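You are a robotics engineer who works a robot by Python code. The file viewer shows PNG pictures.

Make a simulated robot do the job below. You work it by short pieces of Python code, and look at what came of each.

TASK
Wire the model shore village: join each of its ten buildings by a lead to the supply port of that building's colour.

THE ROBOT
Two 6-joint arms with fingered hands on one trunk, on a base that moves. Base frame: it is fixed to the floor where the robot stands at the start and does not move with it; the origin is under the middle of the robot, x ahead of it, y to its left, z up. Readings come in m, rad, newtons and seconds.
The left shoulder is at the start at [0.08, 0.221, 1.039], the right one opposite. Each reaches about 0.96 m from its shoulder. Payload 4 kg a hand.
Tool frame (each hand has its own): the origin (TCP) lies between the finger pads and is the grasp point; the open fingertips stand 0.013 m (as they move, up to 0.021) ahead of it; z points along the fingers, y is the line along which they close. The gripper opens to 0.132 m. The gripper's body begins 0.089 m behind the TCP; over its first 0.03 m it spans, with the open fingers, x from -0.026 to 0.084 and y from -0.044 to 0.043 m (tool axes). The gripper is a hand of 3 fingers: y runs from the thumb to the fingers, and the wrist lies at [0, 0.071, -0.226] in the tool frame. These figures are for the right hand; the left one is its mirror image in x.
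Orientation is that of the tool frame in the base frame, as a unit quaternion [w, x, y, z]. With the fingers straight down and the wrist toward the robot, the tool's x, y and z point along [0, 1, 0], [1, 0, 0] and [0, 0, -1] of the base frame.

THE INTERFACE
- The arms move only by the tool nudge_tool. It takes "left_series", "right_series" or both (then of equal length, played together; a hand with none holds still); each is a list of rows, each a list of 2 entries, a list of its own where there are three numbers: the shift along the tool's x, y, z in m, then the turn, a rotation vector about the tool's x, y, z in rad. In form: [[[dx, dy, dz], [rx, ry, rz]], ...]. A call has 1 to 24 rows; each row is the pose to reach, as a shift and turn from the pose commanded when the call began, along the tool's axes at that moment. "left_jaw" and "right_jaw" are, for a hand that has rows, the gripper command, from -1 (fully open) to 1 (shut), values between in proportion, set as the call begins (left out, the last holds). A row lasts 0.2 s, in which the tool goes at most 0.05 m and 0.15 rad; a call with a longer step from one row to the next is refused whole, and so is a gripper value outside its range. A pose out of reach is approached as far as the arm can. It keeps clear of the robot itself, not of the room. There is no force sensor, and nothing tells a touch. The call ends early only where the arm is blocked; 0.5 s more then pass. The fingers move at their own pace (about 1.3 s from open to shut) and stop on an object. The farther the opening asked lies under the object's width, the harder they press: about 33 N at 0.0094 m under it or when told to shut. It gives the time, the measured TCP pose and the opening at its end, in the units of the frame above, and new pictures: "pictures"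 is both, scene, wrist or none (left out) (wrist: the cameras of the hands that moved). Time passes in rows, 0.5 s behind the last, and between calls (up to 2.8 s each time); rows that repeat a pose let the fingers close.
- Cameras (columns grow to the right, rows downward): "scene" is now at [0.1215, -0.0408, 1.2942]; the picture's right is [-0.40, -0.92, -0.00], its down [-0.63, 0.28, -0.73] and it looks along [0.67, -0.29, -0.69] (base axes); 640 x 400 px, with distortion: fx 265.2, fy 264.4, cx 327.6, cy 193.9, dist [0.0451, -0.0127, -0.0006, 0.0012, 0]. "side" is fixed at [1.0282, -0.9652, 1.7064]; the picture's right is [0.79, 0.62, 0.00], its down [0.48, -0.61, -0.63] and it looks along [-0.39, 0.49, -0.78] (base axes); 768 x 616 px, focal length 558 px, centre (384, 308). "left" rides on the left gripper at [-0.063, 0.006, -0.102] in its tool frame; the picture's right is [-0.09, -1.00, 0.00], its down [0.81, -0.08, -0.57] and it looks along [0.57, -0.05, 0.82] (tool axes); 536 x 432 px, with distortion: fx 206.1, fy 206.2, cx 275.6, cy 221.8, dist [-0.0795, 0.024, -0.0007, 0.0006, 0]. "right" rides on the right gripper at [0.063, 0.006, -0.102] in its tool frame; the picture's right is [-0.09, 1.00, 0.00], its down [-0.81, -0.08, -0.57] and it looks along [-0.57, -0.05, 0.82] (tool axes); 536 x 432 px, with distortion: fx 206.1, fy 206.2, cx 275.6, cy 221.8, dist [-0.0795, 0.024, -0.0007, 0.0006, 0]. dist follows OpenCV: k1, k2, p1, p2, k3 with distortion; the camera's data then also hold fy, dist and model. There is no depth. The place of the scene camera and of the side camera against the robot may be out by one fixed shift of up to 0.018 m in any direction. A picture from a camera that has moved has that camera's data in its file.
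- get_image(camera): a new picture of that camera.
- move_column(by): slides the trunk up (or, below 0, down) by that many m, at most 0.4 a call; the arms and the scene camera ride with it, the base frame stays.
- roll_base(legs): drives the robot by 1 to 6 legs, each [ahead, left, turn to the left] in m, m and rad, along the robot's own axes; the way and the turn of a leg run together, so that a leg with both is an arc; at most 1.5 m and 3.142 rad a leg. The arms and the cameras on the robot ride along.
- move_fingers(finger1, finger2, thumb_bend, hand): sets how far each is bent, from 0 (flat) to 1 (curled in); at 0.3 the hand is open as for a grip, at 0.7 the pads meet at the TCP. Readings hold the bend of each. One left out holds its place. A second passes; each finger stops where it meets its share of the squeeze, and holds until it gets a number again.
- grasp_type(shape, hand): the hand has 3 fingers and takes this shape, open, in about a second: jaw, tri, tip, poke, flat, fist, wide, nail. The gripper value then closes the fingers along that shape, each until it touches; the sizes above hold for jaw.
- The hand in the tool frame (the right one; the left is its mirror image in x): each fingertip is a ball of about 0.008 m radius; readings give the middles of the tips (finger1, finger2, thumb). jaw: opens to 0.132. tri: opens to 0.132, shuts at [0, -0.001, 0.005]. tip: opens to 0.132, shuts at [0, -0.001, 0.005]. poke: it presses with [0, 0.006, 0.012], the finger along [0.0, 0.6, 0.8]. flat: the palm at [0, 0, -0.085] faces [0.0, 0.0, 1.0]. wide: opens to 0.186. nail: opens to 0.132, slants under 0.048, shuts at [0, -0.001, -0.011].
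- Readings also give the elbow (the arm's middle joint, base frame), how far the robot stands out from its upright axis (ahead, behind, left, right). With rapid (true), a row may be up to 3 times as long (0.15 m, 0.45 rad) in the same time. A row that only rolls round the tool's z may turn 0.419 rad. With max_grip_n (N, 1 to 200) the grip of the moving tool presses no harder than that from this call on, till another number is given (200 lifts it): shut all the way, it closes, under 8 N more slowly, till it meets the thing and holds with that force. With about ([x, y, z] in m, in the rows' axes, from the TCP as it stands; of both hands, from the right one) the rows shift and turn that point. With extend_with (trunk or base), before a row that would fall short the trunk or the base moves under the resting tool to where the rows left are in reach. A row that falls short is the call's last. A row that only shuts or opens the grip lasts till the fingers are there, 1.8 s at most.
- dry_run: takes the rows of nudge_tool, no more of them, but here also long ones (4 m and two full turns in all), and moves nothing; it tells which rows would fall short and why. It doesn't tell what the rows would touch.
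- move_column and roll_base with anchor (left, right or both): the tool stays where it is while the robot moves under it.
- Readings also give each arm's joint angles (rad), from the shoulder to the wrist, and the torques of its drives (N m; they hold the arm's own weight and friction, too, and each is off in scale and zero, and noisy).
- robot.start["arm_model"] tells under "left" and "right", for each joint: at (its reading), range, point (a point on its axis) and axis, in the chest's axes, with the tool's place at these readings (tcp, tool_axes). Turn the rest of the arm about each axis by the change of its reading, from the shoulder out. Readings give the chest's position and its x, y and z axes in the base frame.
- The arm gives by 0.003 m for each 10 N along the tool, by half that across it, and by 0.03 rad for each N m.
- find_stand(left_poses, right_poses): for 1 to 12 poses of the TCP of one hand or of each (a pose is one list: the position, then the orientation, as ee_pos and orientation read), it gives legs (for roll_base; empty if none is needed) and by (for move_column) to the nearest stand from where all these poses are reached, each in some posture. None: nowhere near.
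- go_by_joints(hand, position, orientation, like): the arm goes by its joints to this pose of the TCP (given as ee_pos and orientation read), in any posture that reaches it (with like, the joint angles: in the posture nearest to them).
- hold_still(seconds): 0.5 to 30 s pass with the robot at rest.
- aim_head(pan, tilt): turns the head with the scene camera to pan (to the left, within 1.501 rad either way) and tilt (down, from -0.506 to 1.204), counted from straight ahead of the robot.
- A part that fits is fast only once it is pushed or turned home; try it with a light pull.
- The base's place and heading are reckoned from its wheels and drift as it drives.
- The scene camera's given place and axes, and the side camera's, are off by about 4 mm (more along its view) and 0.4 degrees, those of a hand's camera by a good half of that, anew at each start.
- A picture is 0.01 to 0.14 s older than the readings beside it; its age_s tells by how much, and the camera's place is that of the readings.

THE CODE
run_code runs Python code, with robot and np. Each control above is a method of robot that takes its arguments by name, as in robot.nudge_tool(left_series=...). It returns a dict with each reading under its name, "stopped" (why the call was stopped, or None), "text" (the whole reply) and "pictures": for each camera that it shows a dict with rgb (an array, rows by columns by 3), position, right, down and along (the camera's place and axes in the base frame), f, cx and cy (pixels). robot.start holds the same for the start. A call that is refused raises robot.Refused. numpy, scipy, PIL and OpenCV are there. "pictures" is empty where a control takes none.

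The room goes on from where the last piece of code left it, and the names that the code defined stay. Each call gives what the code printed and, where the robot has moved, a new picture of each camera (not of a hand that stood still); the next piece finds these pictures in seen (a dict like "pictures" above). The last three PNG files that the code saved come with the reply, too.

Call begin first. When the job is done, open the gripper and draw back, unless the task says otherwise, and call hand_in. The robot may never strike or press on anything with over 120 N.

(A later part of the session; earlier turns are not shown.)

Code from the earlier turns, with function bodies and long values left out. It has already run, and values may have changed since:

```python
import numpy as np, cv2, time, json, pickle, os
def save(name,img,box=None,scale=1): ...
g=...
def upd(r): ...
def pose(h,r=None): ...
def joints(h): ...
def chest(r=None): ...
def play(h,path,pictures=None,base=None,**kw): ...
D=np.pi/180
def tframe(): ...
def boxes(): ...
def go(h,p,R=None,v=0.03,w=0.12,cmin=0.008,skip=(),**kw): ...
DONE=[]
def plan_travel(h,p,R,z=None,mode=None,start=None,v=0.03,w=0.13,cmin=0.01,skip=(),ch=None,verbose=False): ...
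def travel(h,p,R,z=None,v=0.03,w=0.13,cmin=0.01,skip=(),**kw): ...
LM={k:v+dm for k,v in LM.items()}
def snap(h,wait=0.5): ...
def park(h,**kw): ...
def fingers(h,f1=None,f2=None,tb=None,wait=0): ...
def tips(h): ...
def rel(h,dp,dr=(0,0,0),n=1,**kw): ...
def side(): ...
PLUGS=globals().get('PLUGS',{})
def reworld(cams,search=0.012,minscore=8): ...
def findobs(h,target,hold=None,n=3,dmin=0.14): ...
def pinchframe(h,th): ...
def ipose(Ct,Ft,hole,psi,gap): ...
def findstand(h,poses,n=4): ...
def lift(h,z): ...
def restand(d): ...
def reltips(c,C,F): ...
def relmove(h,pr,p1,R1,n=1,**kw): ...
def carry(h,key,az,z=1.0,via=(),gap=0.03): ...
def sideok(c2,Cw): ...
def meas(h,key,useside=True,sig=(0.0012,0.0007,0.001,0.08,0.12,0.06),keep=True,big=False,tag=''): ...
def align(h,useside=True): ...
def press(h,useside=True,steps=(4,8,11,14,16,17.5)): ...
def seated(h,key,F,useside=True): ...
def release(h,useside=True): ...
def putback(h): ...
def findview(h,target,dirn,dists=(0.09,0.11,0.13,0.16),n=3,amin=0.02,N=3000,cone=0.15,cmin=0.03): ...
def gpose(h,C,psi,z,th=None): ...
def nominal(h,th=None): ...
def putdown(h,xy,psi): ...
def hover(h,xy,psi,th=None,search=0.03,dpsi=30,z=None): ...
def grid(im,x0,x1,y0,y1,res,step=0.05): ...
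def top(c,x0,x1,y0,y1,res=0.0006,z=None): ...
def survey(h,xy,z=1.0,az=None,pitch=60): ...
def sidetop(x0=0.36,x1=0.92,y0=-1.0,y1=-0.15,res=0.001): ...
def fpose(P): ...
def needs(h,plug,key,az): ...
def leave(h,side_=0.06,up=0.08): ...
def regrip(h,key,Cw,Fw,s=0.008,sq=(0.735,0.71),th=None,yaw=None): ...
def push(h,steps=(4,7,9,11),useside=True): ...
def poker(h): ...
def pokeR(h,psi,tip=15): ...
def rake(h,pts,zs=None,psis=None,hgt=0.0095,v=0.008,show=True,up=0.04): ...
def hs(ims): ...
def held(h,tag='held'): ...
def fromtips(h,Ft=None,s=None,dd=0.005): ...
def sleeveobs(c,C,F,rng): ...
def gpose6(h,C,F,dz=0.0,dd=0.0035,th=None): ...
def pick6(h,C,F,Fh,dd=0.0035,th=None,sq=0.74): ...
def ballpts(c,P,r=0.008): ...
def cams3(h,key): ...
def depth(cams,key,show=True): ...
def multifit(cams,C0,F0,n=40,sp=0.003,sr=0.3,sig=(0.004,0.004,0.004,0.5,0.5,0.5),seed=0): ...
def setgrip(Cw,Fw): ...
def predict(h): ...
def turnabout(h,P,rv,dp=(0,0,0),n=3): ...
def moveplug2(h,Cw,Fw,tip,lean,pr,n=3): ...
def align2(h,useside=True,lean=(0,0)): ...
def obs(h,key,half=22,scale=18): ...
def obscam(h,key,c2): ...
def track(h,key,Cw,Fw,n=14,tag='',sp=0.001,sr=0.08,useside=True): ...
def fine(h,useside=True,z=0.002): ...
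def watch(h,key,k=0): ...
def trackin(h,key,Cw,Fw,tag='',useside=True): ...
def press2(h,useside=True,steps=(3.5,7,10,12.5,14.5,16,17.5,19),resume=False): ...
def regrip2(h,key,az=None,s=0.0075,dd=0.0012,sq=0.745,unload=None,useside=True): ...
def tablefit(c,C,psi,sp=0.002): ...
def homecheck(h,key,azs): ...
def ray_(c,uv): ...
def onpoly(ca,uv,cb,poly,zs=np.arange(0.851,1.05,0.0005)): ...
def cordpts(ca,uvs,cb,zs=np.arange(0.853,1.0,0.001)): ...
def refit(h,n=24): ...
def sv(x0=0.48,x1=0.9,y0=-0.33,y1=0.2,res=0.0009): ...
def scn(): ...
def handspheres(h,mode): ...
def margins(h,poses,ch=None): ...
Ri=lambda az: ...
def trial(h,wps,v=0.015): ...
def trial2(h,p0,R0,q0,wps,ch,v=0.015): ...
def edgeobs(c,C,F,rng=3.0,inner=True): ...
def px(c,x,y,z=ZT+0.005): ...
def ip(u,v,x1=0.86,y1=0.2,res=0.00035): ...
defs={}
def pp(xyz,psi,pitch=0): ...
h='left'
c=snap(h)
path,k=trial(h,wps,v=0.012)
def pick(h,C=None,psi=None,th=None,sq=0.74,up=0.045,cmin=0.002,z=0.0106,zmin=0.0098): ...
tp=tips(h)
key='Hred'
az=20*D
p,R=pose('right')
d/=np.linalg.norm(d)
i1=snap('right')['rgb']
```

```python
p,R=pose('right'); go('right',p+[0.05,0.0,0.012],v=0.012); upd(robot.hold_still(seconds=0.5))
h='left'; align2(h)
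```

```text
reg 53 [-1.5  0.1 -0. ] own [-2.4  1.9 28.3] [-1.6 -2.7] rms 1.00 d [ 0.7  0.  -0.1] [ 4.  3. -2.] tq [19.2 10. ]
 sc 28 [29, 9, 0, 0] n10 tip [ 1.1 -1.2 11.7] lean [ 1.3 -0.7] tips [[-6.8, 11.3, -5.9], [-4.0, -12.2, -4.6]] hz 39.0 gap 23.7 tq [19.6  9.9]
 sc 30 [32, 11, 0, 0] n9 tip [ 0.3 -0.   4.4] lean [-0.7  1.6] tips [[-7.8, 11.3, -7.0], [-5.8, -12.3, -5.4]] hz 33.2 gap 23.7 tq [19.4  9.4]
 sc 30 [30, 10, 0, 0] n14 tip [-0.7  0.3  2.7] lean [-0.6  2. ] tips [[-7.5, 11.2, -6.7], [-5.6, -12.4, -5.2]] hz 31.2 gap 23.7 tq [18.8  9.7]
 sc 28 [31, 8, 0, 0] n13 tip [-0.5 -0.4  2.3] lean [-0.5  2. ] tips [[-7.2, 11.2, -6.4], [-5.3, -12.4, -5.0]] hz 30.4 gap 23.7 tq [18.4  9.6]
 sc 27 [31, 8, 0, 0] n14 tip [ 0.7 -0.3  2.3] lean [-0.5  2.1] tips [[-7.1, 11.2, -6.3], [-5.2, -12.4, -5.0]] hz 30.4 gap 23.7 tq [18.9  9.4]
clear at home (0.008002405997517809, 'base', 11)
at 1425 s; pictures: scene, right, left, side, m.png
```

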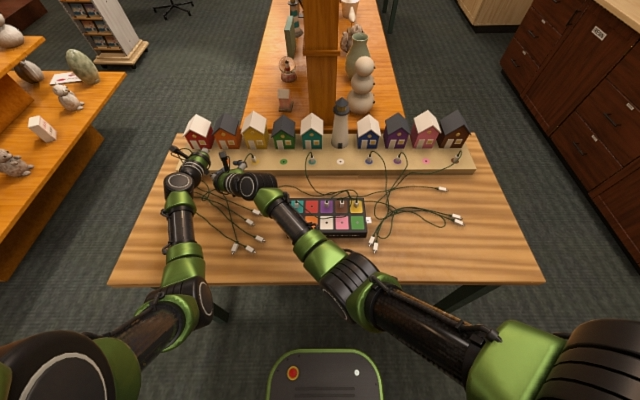

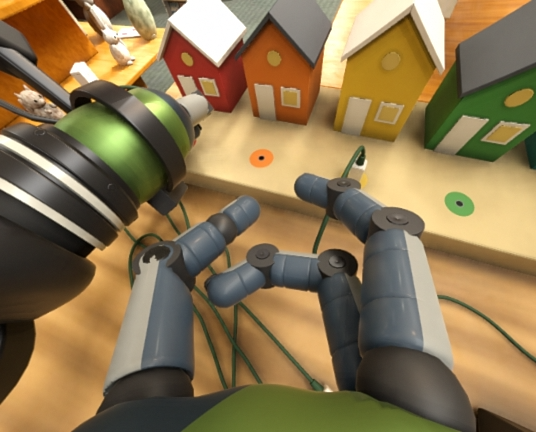

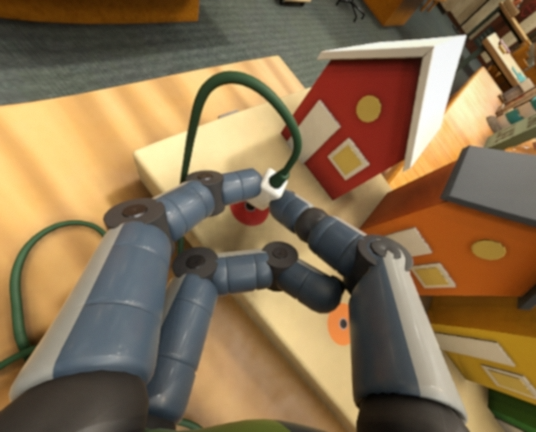

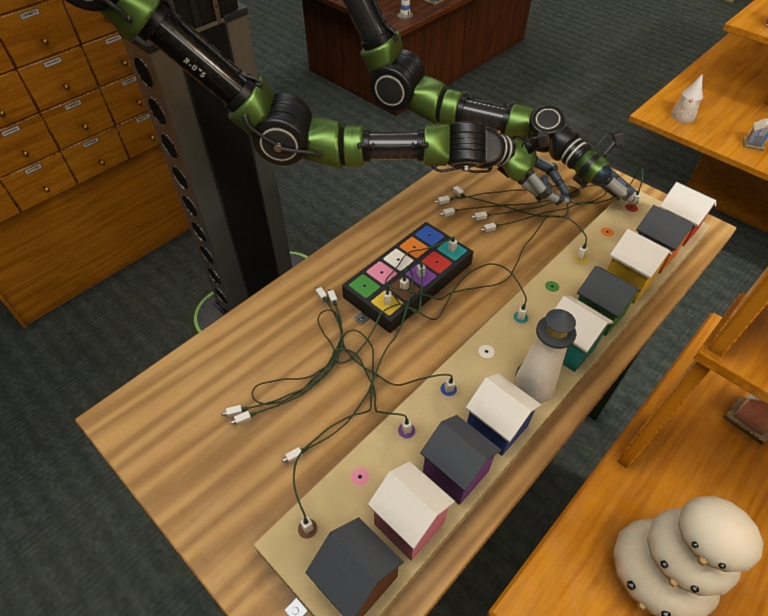

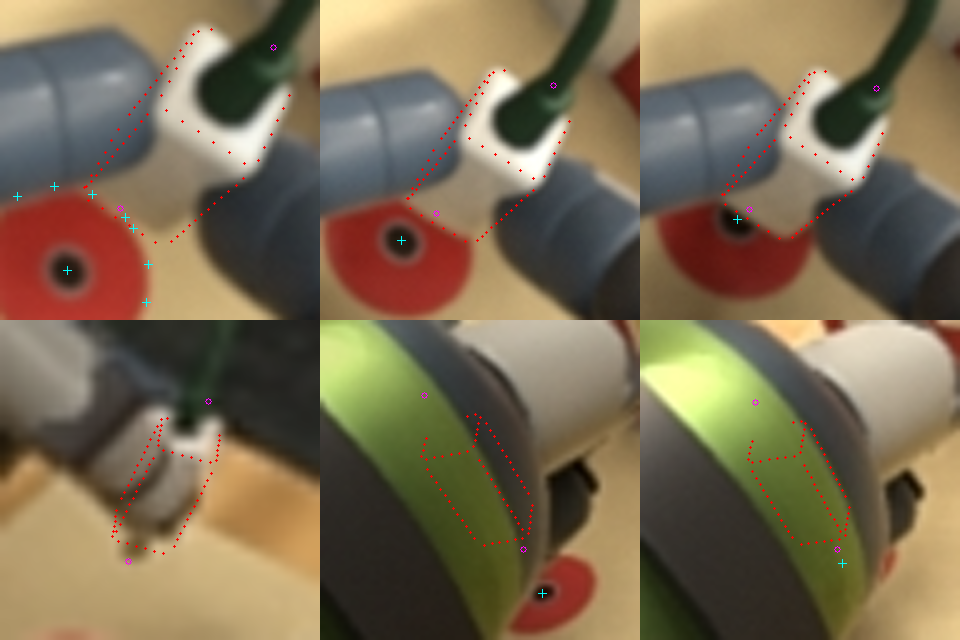

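```python
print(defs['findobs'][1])
o=findobs('right',LM[key],n=40)
for x in o: print(round(x[0],2) if np.isscalar(x[0]) else '',x[1].round(3),x[3])
```

```text
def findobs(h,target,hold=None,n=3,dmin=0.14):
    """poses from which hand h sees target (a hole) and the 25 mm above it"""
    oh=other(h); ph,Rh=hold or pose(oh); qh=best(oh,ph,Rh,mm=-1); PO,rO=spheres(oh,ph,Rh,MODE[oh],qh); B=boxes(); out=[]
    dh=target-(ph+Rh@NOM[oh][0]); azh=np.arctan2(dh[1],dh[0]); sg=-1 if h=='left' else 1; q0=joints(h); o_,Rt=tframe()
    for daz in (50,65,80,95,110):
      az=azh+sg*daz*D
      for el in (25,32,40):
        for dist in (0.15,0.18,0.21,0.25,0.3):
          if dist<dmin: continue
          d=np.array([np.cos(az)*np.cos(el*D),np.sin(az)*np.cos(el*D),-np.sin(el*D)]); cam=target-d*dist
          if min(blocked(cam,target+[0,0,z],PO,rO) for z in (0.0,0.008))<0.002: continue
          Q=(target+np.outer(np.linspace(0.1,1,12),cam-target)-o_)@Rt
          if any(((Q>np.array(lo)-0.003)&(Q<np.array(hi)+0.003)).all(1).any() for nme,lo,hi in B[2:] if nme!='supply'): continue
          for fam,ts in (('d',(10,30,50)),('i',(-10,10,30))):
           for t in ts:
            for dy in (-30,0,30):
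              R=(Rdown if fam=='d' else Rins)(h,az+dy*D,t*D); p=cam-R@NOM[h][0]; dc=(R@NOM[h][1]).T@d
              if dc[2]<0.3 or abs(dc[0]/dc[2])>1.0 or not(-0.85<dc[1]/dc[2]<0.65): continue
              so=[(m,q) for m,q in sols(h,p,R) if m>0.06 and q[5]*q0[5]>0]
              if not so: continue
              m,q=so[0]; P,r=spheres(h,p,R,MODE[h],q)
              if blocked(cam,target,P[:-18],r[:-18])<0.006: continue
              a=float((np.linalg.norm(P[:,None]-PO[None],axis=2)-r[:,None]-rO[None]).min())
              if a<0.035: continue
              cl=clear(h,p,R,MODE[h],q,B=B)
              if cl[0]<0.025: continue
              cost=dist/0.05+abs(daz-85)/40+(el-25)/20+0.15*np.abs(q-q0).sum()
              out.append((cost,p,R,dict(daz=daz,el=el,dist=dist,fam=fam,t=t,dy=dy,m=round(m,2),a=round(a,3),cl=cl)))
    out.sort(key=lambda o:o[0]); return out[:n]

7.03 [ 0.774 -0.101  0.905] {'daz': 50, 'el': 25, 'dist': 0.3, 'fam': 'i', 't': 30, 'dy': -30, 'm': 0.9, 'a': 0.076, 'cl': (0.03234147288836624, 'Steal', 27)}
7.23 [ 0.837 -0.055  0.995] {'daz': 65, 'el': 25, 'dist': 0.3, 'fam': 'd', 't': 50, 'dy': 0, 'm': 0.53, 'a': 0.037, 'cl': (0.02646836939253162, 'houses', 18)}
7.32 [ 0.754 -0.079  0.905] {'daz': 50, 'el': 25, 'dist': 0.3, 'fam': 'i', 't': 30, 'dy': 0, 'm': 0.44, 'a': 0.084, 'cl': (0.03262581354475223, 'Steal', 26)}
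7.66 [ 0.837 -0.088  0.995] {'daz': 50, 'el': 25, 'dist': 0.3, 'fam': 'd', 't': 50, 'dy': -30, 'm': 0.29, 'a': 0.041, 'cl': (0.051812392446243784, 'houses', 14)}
at 1425 s; pictures: none, as the robot has not moved
```

```python
g.useobs=False
p,R=pose('right'); go('right',p+[-0.06,-0.08,0.05],v=0.02); park('right')
print(fine(h)); ok=press2(h); print(ok)
```

```text
sc 27 [31, 8] n14 tip [ 0.4 -0.8  2.5] lean [-0.4  2.3] tips [[-6.8, 11.1, -6.1], [-5.0, -12.5, -4.8]] hz 30.3 gap 23.7 tq [19.1  9.8]
 sc 29 [33, 7] n11 tip [-0.3  1.   2.4] lean [-0.3  2.1] tips [[-6.6, 11.0, -6.1], [-4.6, -12.6, -4.4]] hz 29.9 gap 23.7 tq [19.3  9.6]
 sc 28 [31, 9] n13 tip [-0.2  0.1  1.2] lean [-0.3  2.1] tips [[-6.7, 11.1, -6.1], [-4.8, -12.5, -4.7]] hz 28.9 gap 23.7 tq [19.2  9.9]
True
 3.5 sc 27 n6 tip [ 0.1 -0.5 -2.9] lean [-2.1  1.7] yaw 18 tips [[-7.1, 11.2, -6.5], [-5.2, -12.4, -5.1]] hz 25.3 gap 23.7 tq [18.7  8.7]
 7.0 sc 27 n6 tip [ 0.1 -0.4 -4.4] lean [-1.1  2.6] yaw 18 tips [[-6.6, 11.2, -6.1], [-4.9, -12.4, -4.9]] hz 23.3 gap 23.7 tq [17.6  7.8]
10.0 sc 27 n5 tip [-0.  -0.3 -6.1] lean [-2.4  1.8] yaw 19 tips [[-6.4, 11.3, -6.0], [-4.6, -12.3, -5.0]] hz 21.6 gap 23.7 tq [15.7  6.1]
12.5 sc 26 n6 tip [ 0.2 -0.5 -7.5] lean [-1.7  1.6] yaw 18 tips [[-6.6, 11.4, -6.4], [-4.7, -12.3, -5.1]] hz 20.2 gap 23.7 tq [13.4  4.9]
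14.5 sc 25 n6 tip [ 0.3 -0.4 -8. ] lean [-1.   2.2] yaw 18 tips [[-6.4, 11.4, -6.3], [-4.6, -12.2, -5.1]] hz 19.5 gap 23.7 tq [13.3  4.1]
16.0 sc 27 n6 tip [  0.1  -0.4 -10.8] lean [-1.   1.9] yaw 19 tips [[-6.3, 11.3, -6.0], [-4.4, -12.3, -5.0]] hz 16.5 gap 23.7 tq [14.4  5.3]
True
at 1446 s; pictures: scene, right, left, side, m.png
```

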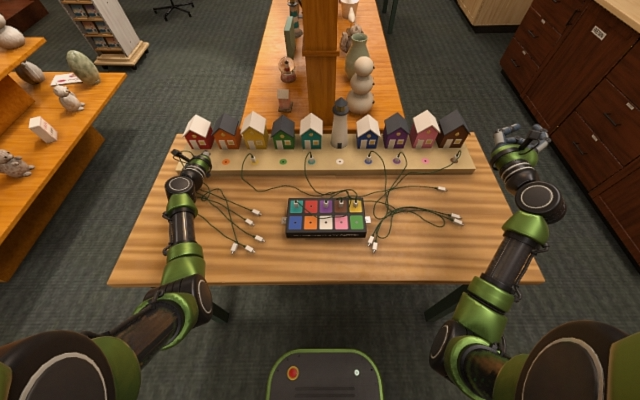

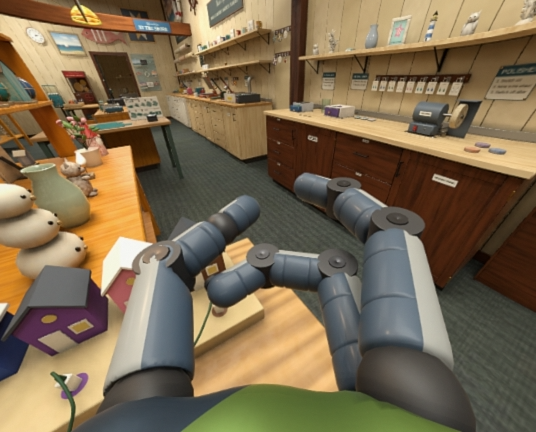

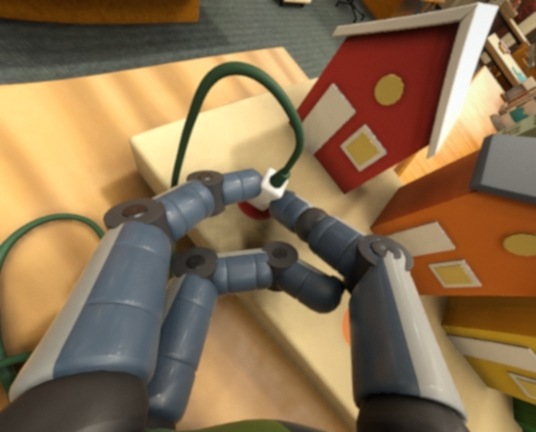

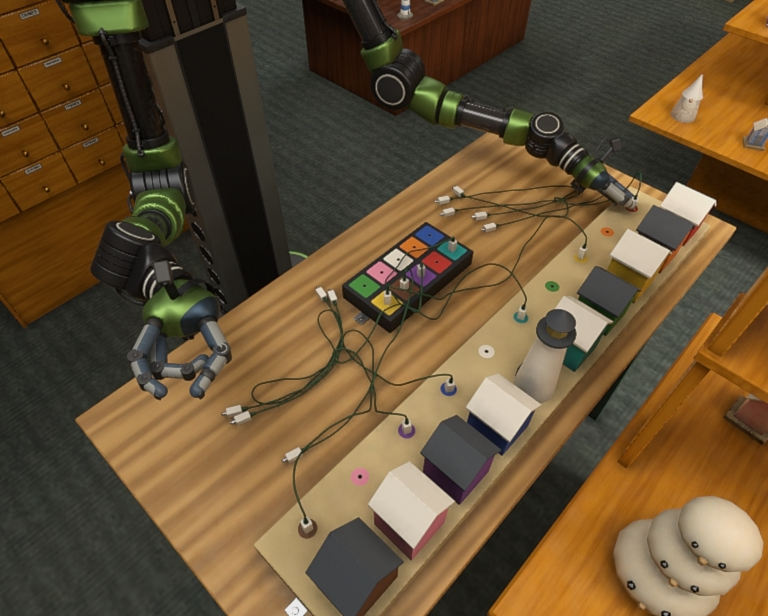

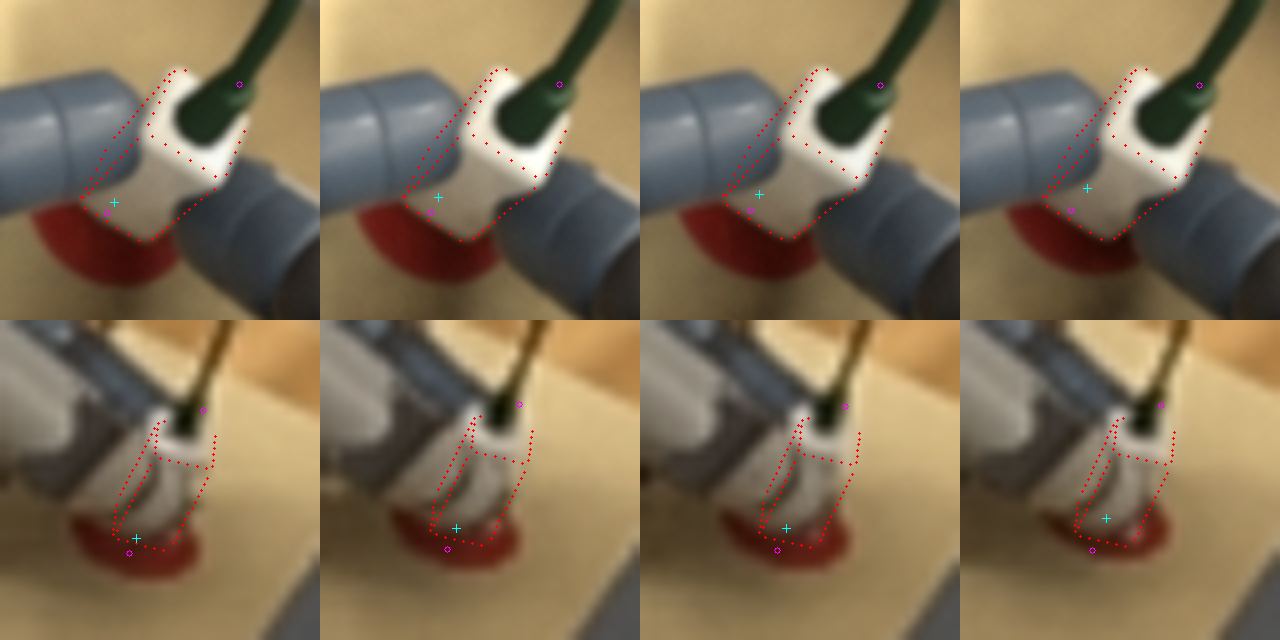

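```python
release(h); i1=snap(h)['rgb']
go(h,pose(h)[0]+[-0.04,-0.01,0.05],v=0.015,cmin=0.003); save('r.png',hs([i1,snap(h)['rgb']])); print(DONE)
save('v2.png',sv(0.48,0.95,-0.33,0.22,0.0007))
```

```text
seated Hred tip [-0.5  0.3 -8.9] lean [-1.1  2.2] rms 1.01 reg 34
['Hbrown', 'Hteal', 'Steal', 'Hpurple', 'Hblue', 'Spurple', 'Sbrown', 'Hyellow', 'Syellow', 'Hred']
at 1453 s; pictures: scene, left, side, s.png, r.png, v2.png
```

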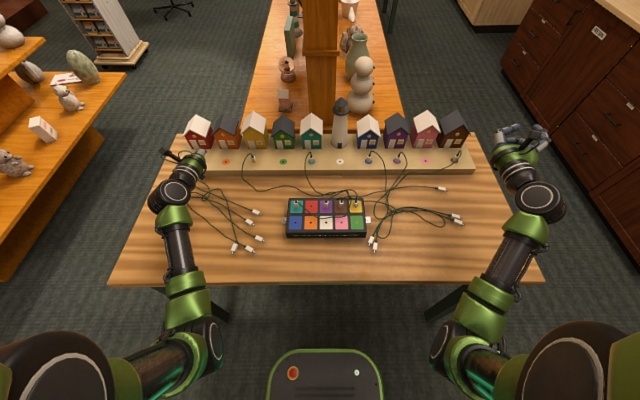

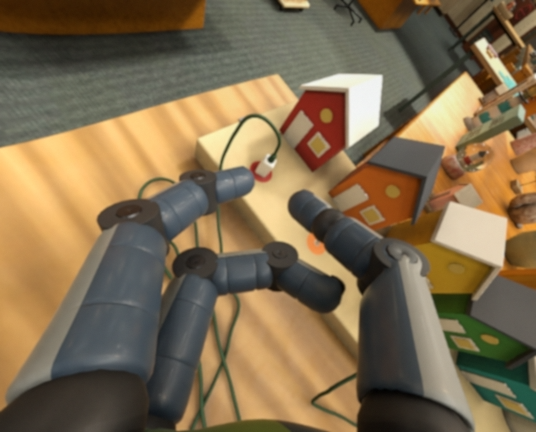

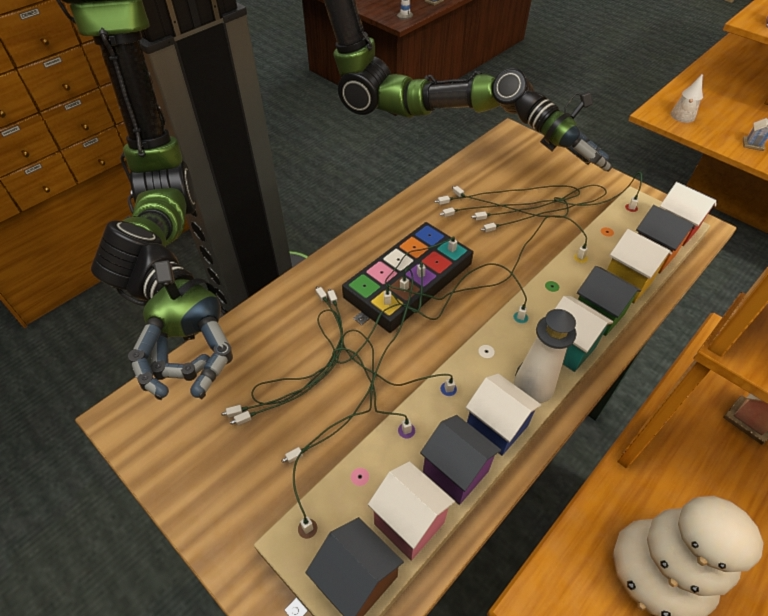

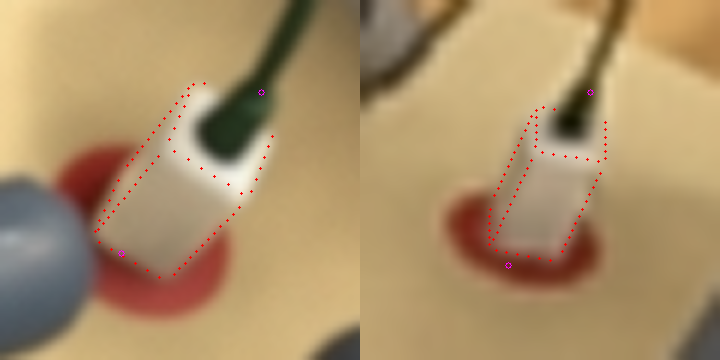

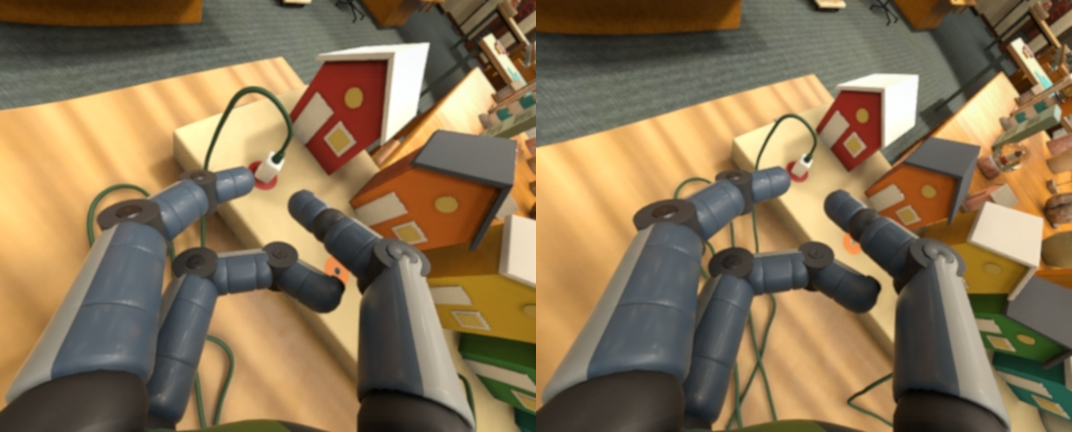

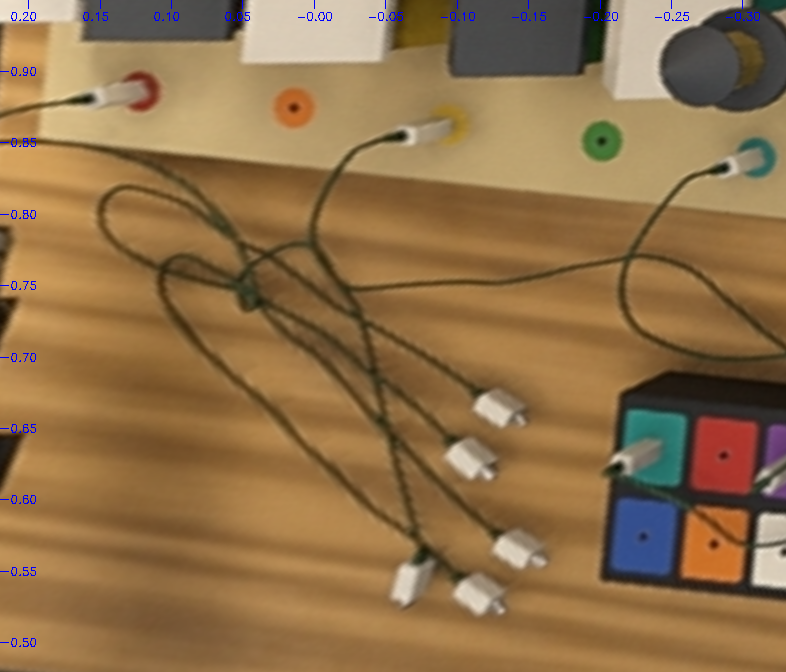

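```python
h='left'; print(margins(h,needs(h,'I2','Horange',20)))
hover(h,*PLUGS['I2'],search=0.01,dpsi=10,z=1.02); save('p.png',g.im); c=snap(h); save('v1.png',top(c,0.54,0.72,-0.2,0.0,0.0003))
```

```text
[0.02, -0.11, 1.26, 0.99]
Traceback (most recent call last):
  File "code236", line 2, in <module>
    hover(h,*PLUGS['I2'],search=0.01,dpsi=10,z=1.02); save('p.png',g.im); c=snap(h); save('v1.png',top(c,0.54,0.72,-0.2,0.0,0.0003))
    ~~~~~^^^^^^^^^^^^^^^^^^^^^^^^^^^^^^^^^^^^^^^^^^^
RuntimeError: no travel: [(-8, (0.09651942564378344, 'houses', 14), 0.33865711970366047)]
at 1454 s; pictures: scene, side
```

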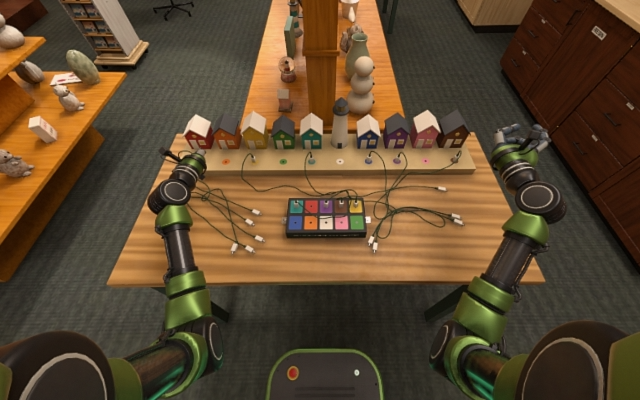

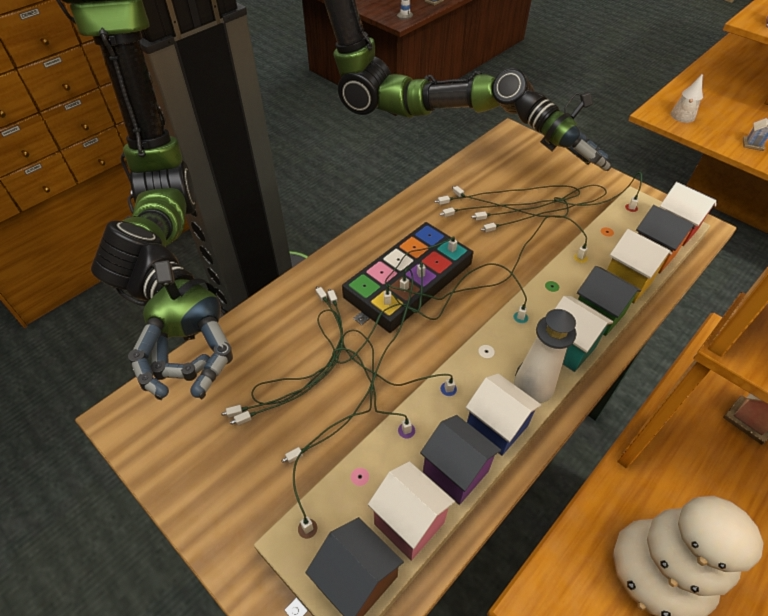

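```python
print(findstand(h,needs(h,'I2','Horange',20),6))
ch=chest(); o,Rt=tframe(); print(Rt.T@(ch[0]-o))
for d in ([0,0,0.06],[0,0,0.12],[0,0,0.18],[0,-0.1,0.06],[0,-0.1,0.12],[0,-0.2,0.06],[0,-0.2,0],[0,-0.3,0.0]):
    c2=(ch[0]+d,ch[1]); print(d,margins(h,needs(h,'I2','Horange',20),c2),margins(h,needs(h,'I1','Sorange',0),c2),margins(h,needs(h,'J1','Hgreen',0),c2))
```

```text
[(-0.172, 0.33, array([ 0.039,  0.291, -0.082]), 1.3), (-0.159, 0.32, array([-0.   ,  0.291, -0.082]), 1.3), (-0.158, 0.32, array([-0.001,  0.291, -0.082]), 1.3), (-0.154, 0.31, array([ 0.039,  0.291, -0.042]), 1.34), (-0.137, 0.26, array([0.039, 0.291, 0.   ]), 1.382), (-0.127, 0.28, array([ 0.039, -0.209,  0.078]), 1.46)]
[-0.7792  0.0089  1.3823]
[0, 0, 0.06] [0.14, -0.06, 1.03, 1.13] [0.02, -0.11, 0.73, 0.41] [-0.05, -0.03, 1.07, 1.1]
[0, 0, 0.12] [0.27, 0.04, 0.7, 1.22] [0.17, -0.07, 0.88, 0.58] [0.06, -0.14, 0.75, 1.25]
[0, 0, 0.18] [0.47, 0.16, -9, 0.99] [0.41, 0.05, 0.27, 0.77] [0.21, -0.03, -9, 1.02]
[0, -0.1, 0.06] [0.31, 0.1, 0.91, 1.23] [0.2, -0.01, 0.66, 0.33] [0.14, -0.07, 1.08, 1.09]
[0, -0.1, 0.12] [0.46, 0.21, 0.47, 1.12] [0.36, 0.1, 0.78, 0.5] [0.26, 0.04, 0.77, 1.2]
[0, -0.2, 0.06] [0.5, 0.27, 0.6, 1.1] [0.4, 0.16, 0.66, 0.33] [0.31, 0.1, 1.0, 0.96]
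[0, -0.2, 0] [0.37, 0.16, 0.93, 1.03] [0.26, 0.06, 0.47, 0.18] [0.19, -0.01, 1.0, 0.89]
[0, -0.3, 0.0] [0.43, 0.17, 0.42, 0.95] [0.49, 0.25, 0.55, 0.27] [0.32, 0.1, 0.85, 0.75]
at 1454 s; pictures: none, as the robot has not moved
```

```python
for d in ([0,0,0],[0,0,0.1],[0,-0.2,0.06],[0,-0.1,0.1]):
    c2=(ch[0]+d,ch[1]); print(d,margins('right',needs('right','H1','Sred',0),c2),margins('left',needs('left','H1','Sred',0),c2))
lift(h,1.02); park(h); restand([0,-0.2,0.06])
c=survey('right',(0.68,-0.2),1.03,pitch=50); reworld([c],0.014); reworld([c],0.004)
save('v1.png',top(c,0.50,0.92,-0.36,0.12,0.0005))
```

```text
[0, 0, 0] [0.06, -0.12, 0.75, 0.48] [-0.16, -0.38, 0.67, 0.4]
[0, 0, 0.1] [-9, 0.03, 1.07, 0.72] [0.1, -0.18, 0.99, 0.64]
[0, -0.2, 0.06] [-9, -9, 0.16, 0.49] [-0.06, -0.38, 0.77, 0.45]
[0, -0.1, 0.1] [-9, -9, 1.16, 0.85] [0.05, -0.26, 0.91, 0.56]
stand [-0.7792 -0.1914  1.4395]
reworld 4 [-0.3 -2.4  0.2] res mm 0.2 0.1
reworld 4 [-0.  -0.   0.1] res mm 0.2 0.1
at 1469 s; pictures: scene, right, left, side, v1.png
```

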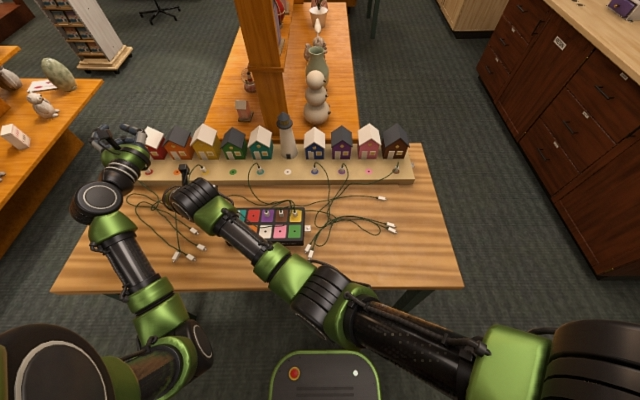

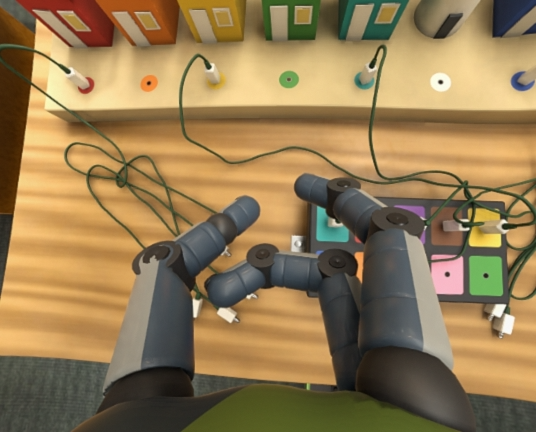

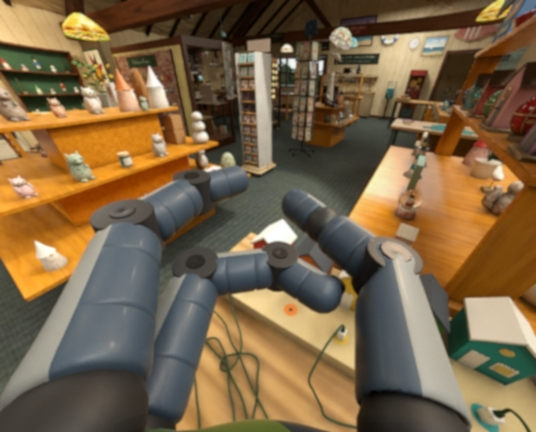

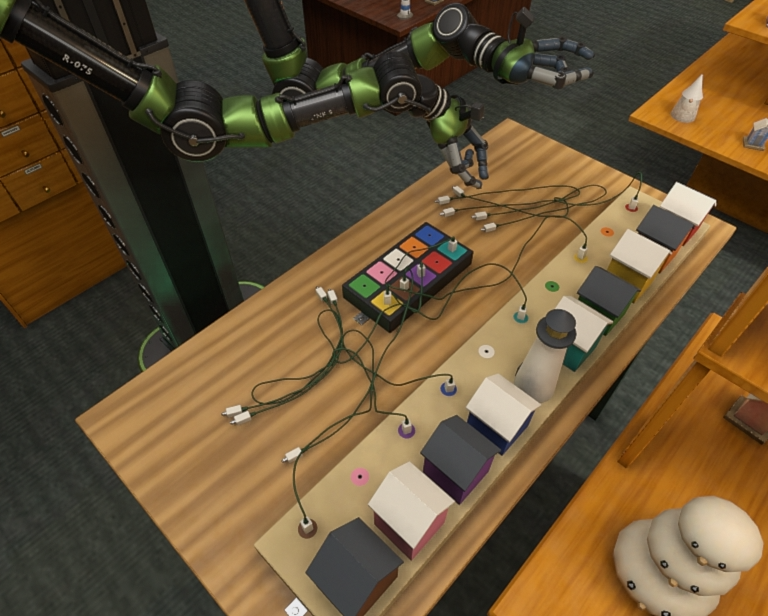

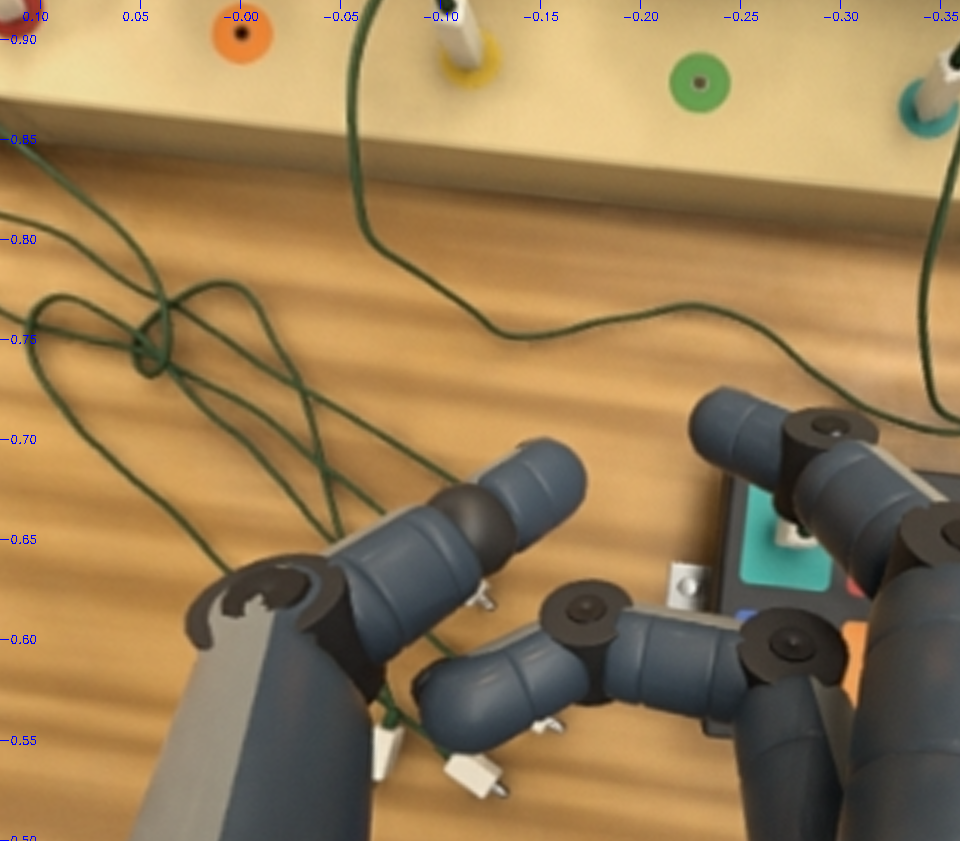

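```python
park('right'); h='left'
hover(h,*PLUGS['I2'],search=0.01,dpsi=10); save('p.png',g.im); c=snap(h); save('v1.png',top(c,0.54,0.72,-0.2,0.0,0.0003))
```

```text
plug [ 0.6307 -0.1087  0.857 ] -129.9 rms 0.76 score 133
at 1483 s; pictures: scene, right, left, side, p.png, v1.png
```

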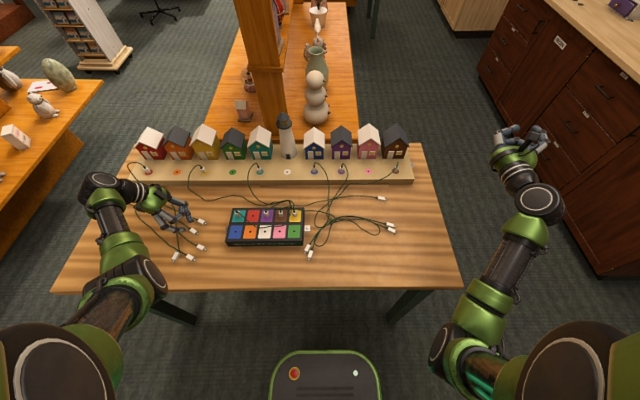

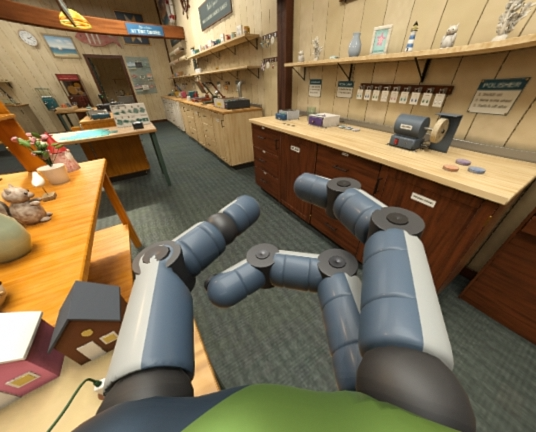

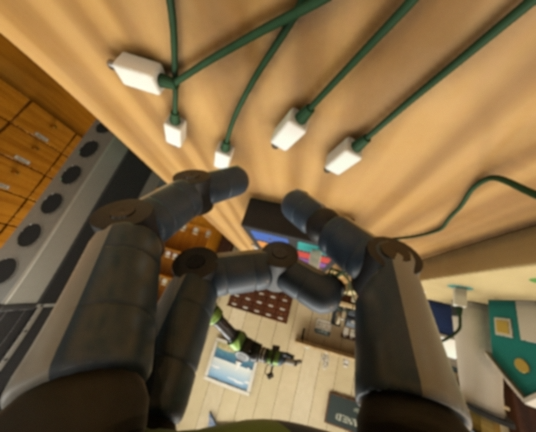

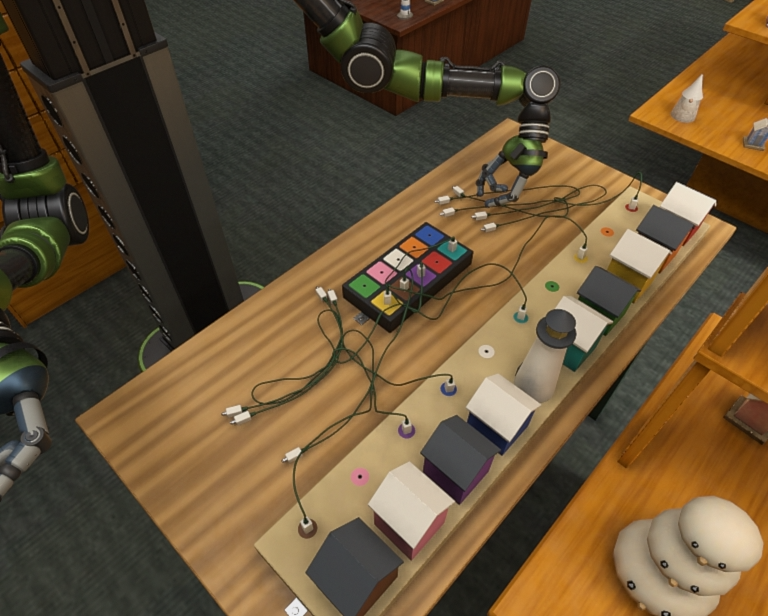

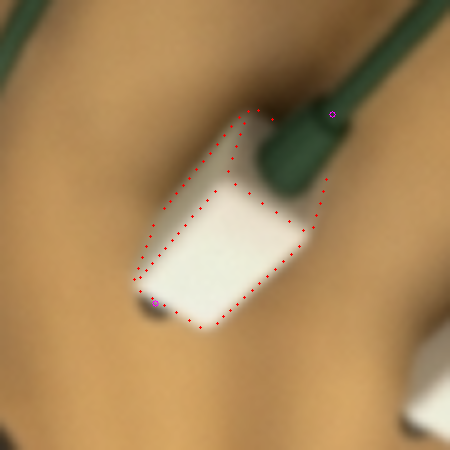

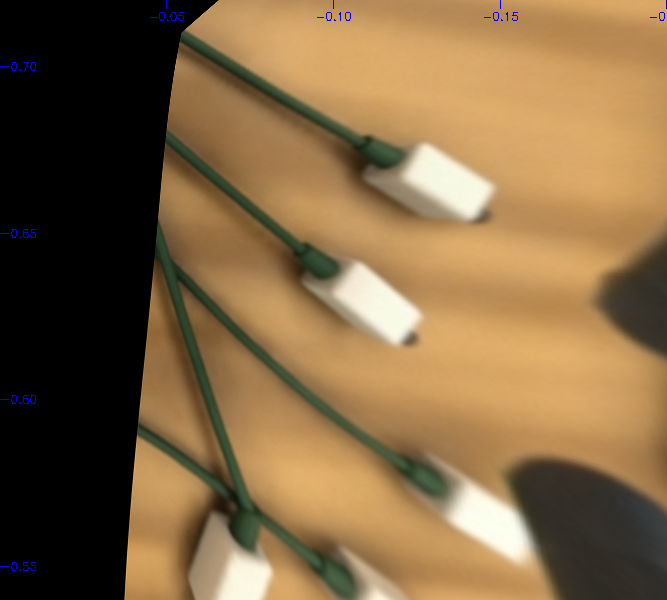

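```python
pick(h); homecheck(h,'Horange',(10,20,30,40))
```

```text
tips [[-0.3, 20.1, -4.0], [-6.1, -16.1, -3.6]] sc 40 hz 9.3 err -0.1 -0.4 -0.8 [0.62, 1.0, 0.66]
bend [0.72, 1.0, 0.66]
refit [25.4, 25.4, 25.4, 25.4, 25.3] [ 2.3 -0.4 -0.4] [-4.   2.4  2. ] tips [[-7.7, 13.3, -4.0], [-8.5, -11.2, -5.8]]
gap 24.6
10 [] (0.01019035961450231, 'base', 11) (0.029413551099819253, 'houses', 14)
20 [] (0.01037194809318736, 'base', 11) (0.027226287270010592, 'houses', 14)
30 [0.48] (0.009594472177948992, 'base', 11) (0.025032147816009362, 'houses', 14)
40 [0.6] (0.008108306361795024, 'base', 11) (0.0195411715292368, 'houses', 18)
at 1490 s; pictures: scene, left, side, p.png
```

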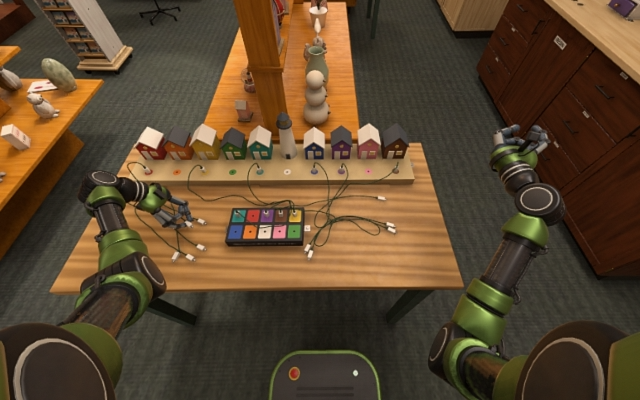

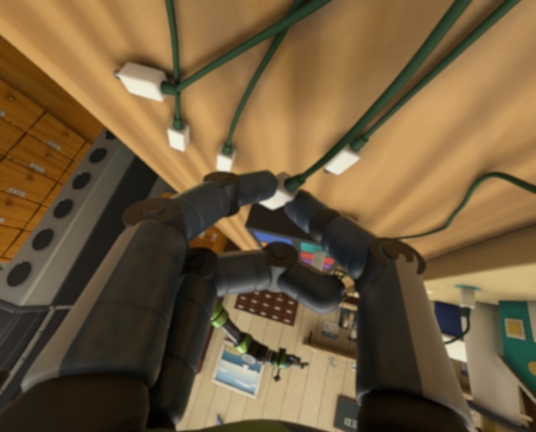

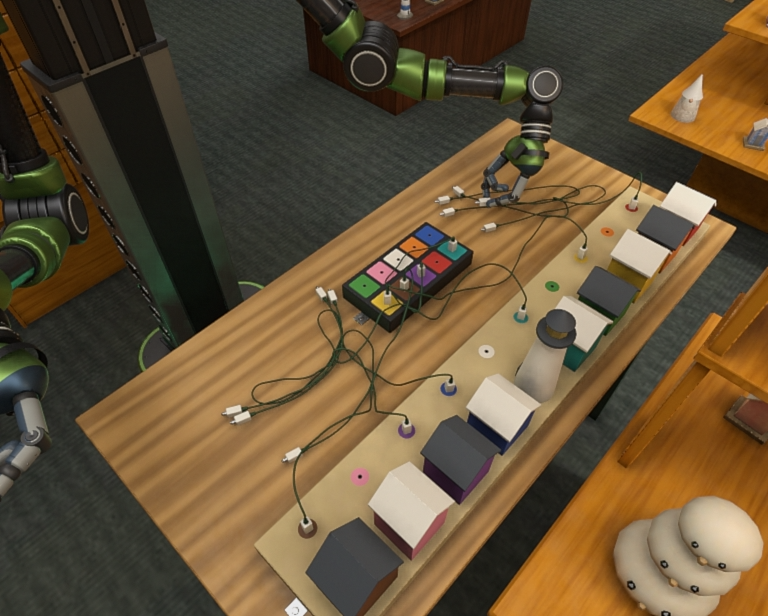

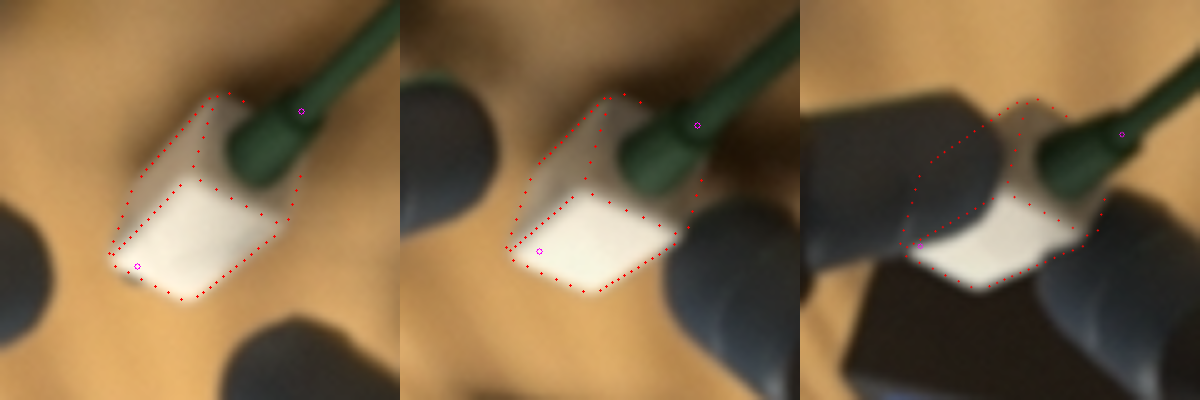

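```python
fingers(h,0.775,None,0.68,wait=0.6); tp=tips(h); print('gap %.1f'%(1000*np.linalg.norm(tp[0]-tp[2])),g.r[h+'_bend']); save('p.png',refit(h))
key='Horange'; az=25*D
go(h,*pp((0.68,-0.06,0.96),-100),v=0.02)
p,R=ipose(g.Ct,g.Ft,np.array([0.76,-0.01,LM[key][2]]),25*D,0.07)
path,k=plan_travel(h,p,R,z=0.97,v=0.02); print(k if path is None else (k['m'],k['c'],len(path)))
if path: 
    P=np.array([a+b@g.Ct for a,b in path]); print(P[::5].round(3))
```

```text
gap 24.4 [0.67, 1.0, 0.69]
refit [24.2, 24.1, 24.0, 24.0, 24.0] [ 0.4 -0.1 -1.2] [ 2.3  3.8 -1.1] tips [[-6.4, 12.1, -4.7], [-5.9, -12.4, -3.7]]
Traceback (most recent call last):
  File "code241", line 3, in <module>
    go(h,*pp((0.68,-0.06,0.96),-100),v=0.02)
    ~~^^^^^^^^^^^^^^^^^^^^^^^^^^^^^^^^^^^^^^
RuntimeError: path refused: {'m': -0.052, 'c': (0.0566, 'table', 0), 'a': 0.363, 'q': array([ 0.6739,  0.6974,  0.    ,  0.9883,  0.4943, -1.4444,  3.0542])}
at 1493 s; pictures: scene, side, p.png
```

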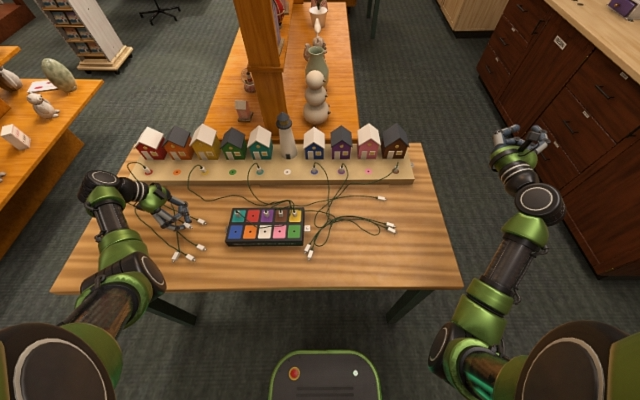

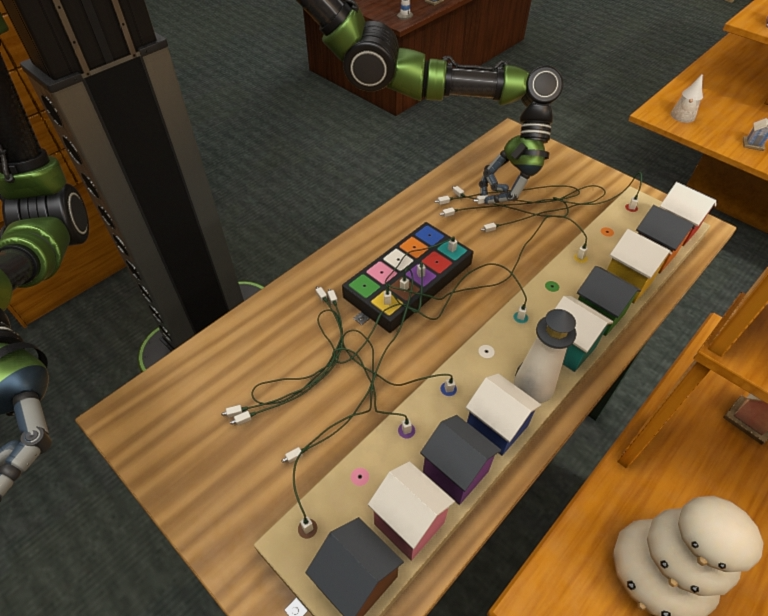

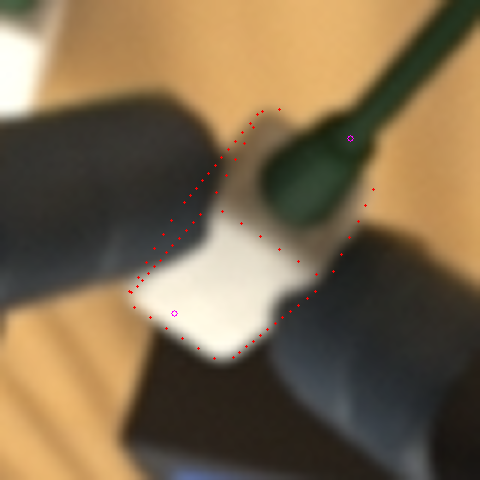

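```python
print(joints(h).round(2))
key='Horange'; az=25*D
p,R=ipose(g.Ct,g.Ft,np.array([0.74,-0.03,LM[key][2]]),25*D,0.06)
for z in (0.95,0.97,None):
    path,k=plan_travel(h,p,R,z=z,v=0.02); print(z,[(c['m'],c['c']) for c in k] if path is None else (k['m'],k['c'],len(path),k['q'].round(2)))
    if path:
        for a,b in path[::4]: print((a+b@g.Ct).round(3),(b@g.Ft[:,0]).round(2),b[:,2].round(2))
        break
```

```text
[ 0.67  0.6   0.    0.94  0.74 -1.57  2.56]
0.95 (0.357, (0.0643, 'table', 0), 15, array([ 0.56,  0.11,  0.  ,  1.57,  1.04, -0.61,  1.21]))
[ 0.628 -0.109  0.921] [-0.62 -0.78  0.07] [-0.34 -0.51 -0.79]
[ 0.654 -0.09   0.945] [-0.62 -0.72 -0.3 ] [-0.12 -0.27 -0.95]
[ 0.689 -0.065  0.952] [-0.47 -0.5  -0.73] [ 0.23  0.07 -0.97]
[ 0.723 -0.041  0.962] [-0.18 -0.18 -0.97] [ 0.57  0.35 -0.75]
at 1493 s; pictures: none, as the robot has not moved
```

```python
play(h,path); upd(robot.move_column(by=-0.06,anchor='left')); homecheck(h,key,(15,25))
save('v2.png',side()['rgb'],box=(440,100,700,330),scale=3)
```

```text
15 [0.84] (0.008873097446276484, 'base', 11) (0.024417337803834423, 'houses', 18)
25 [0.89] (0.008208194562484759, 'base', 11) (0.016045753211321845, 'houses', 18)
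at 1498 s; pictures: scene, right, left, side, v2.png
```

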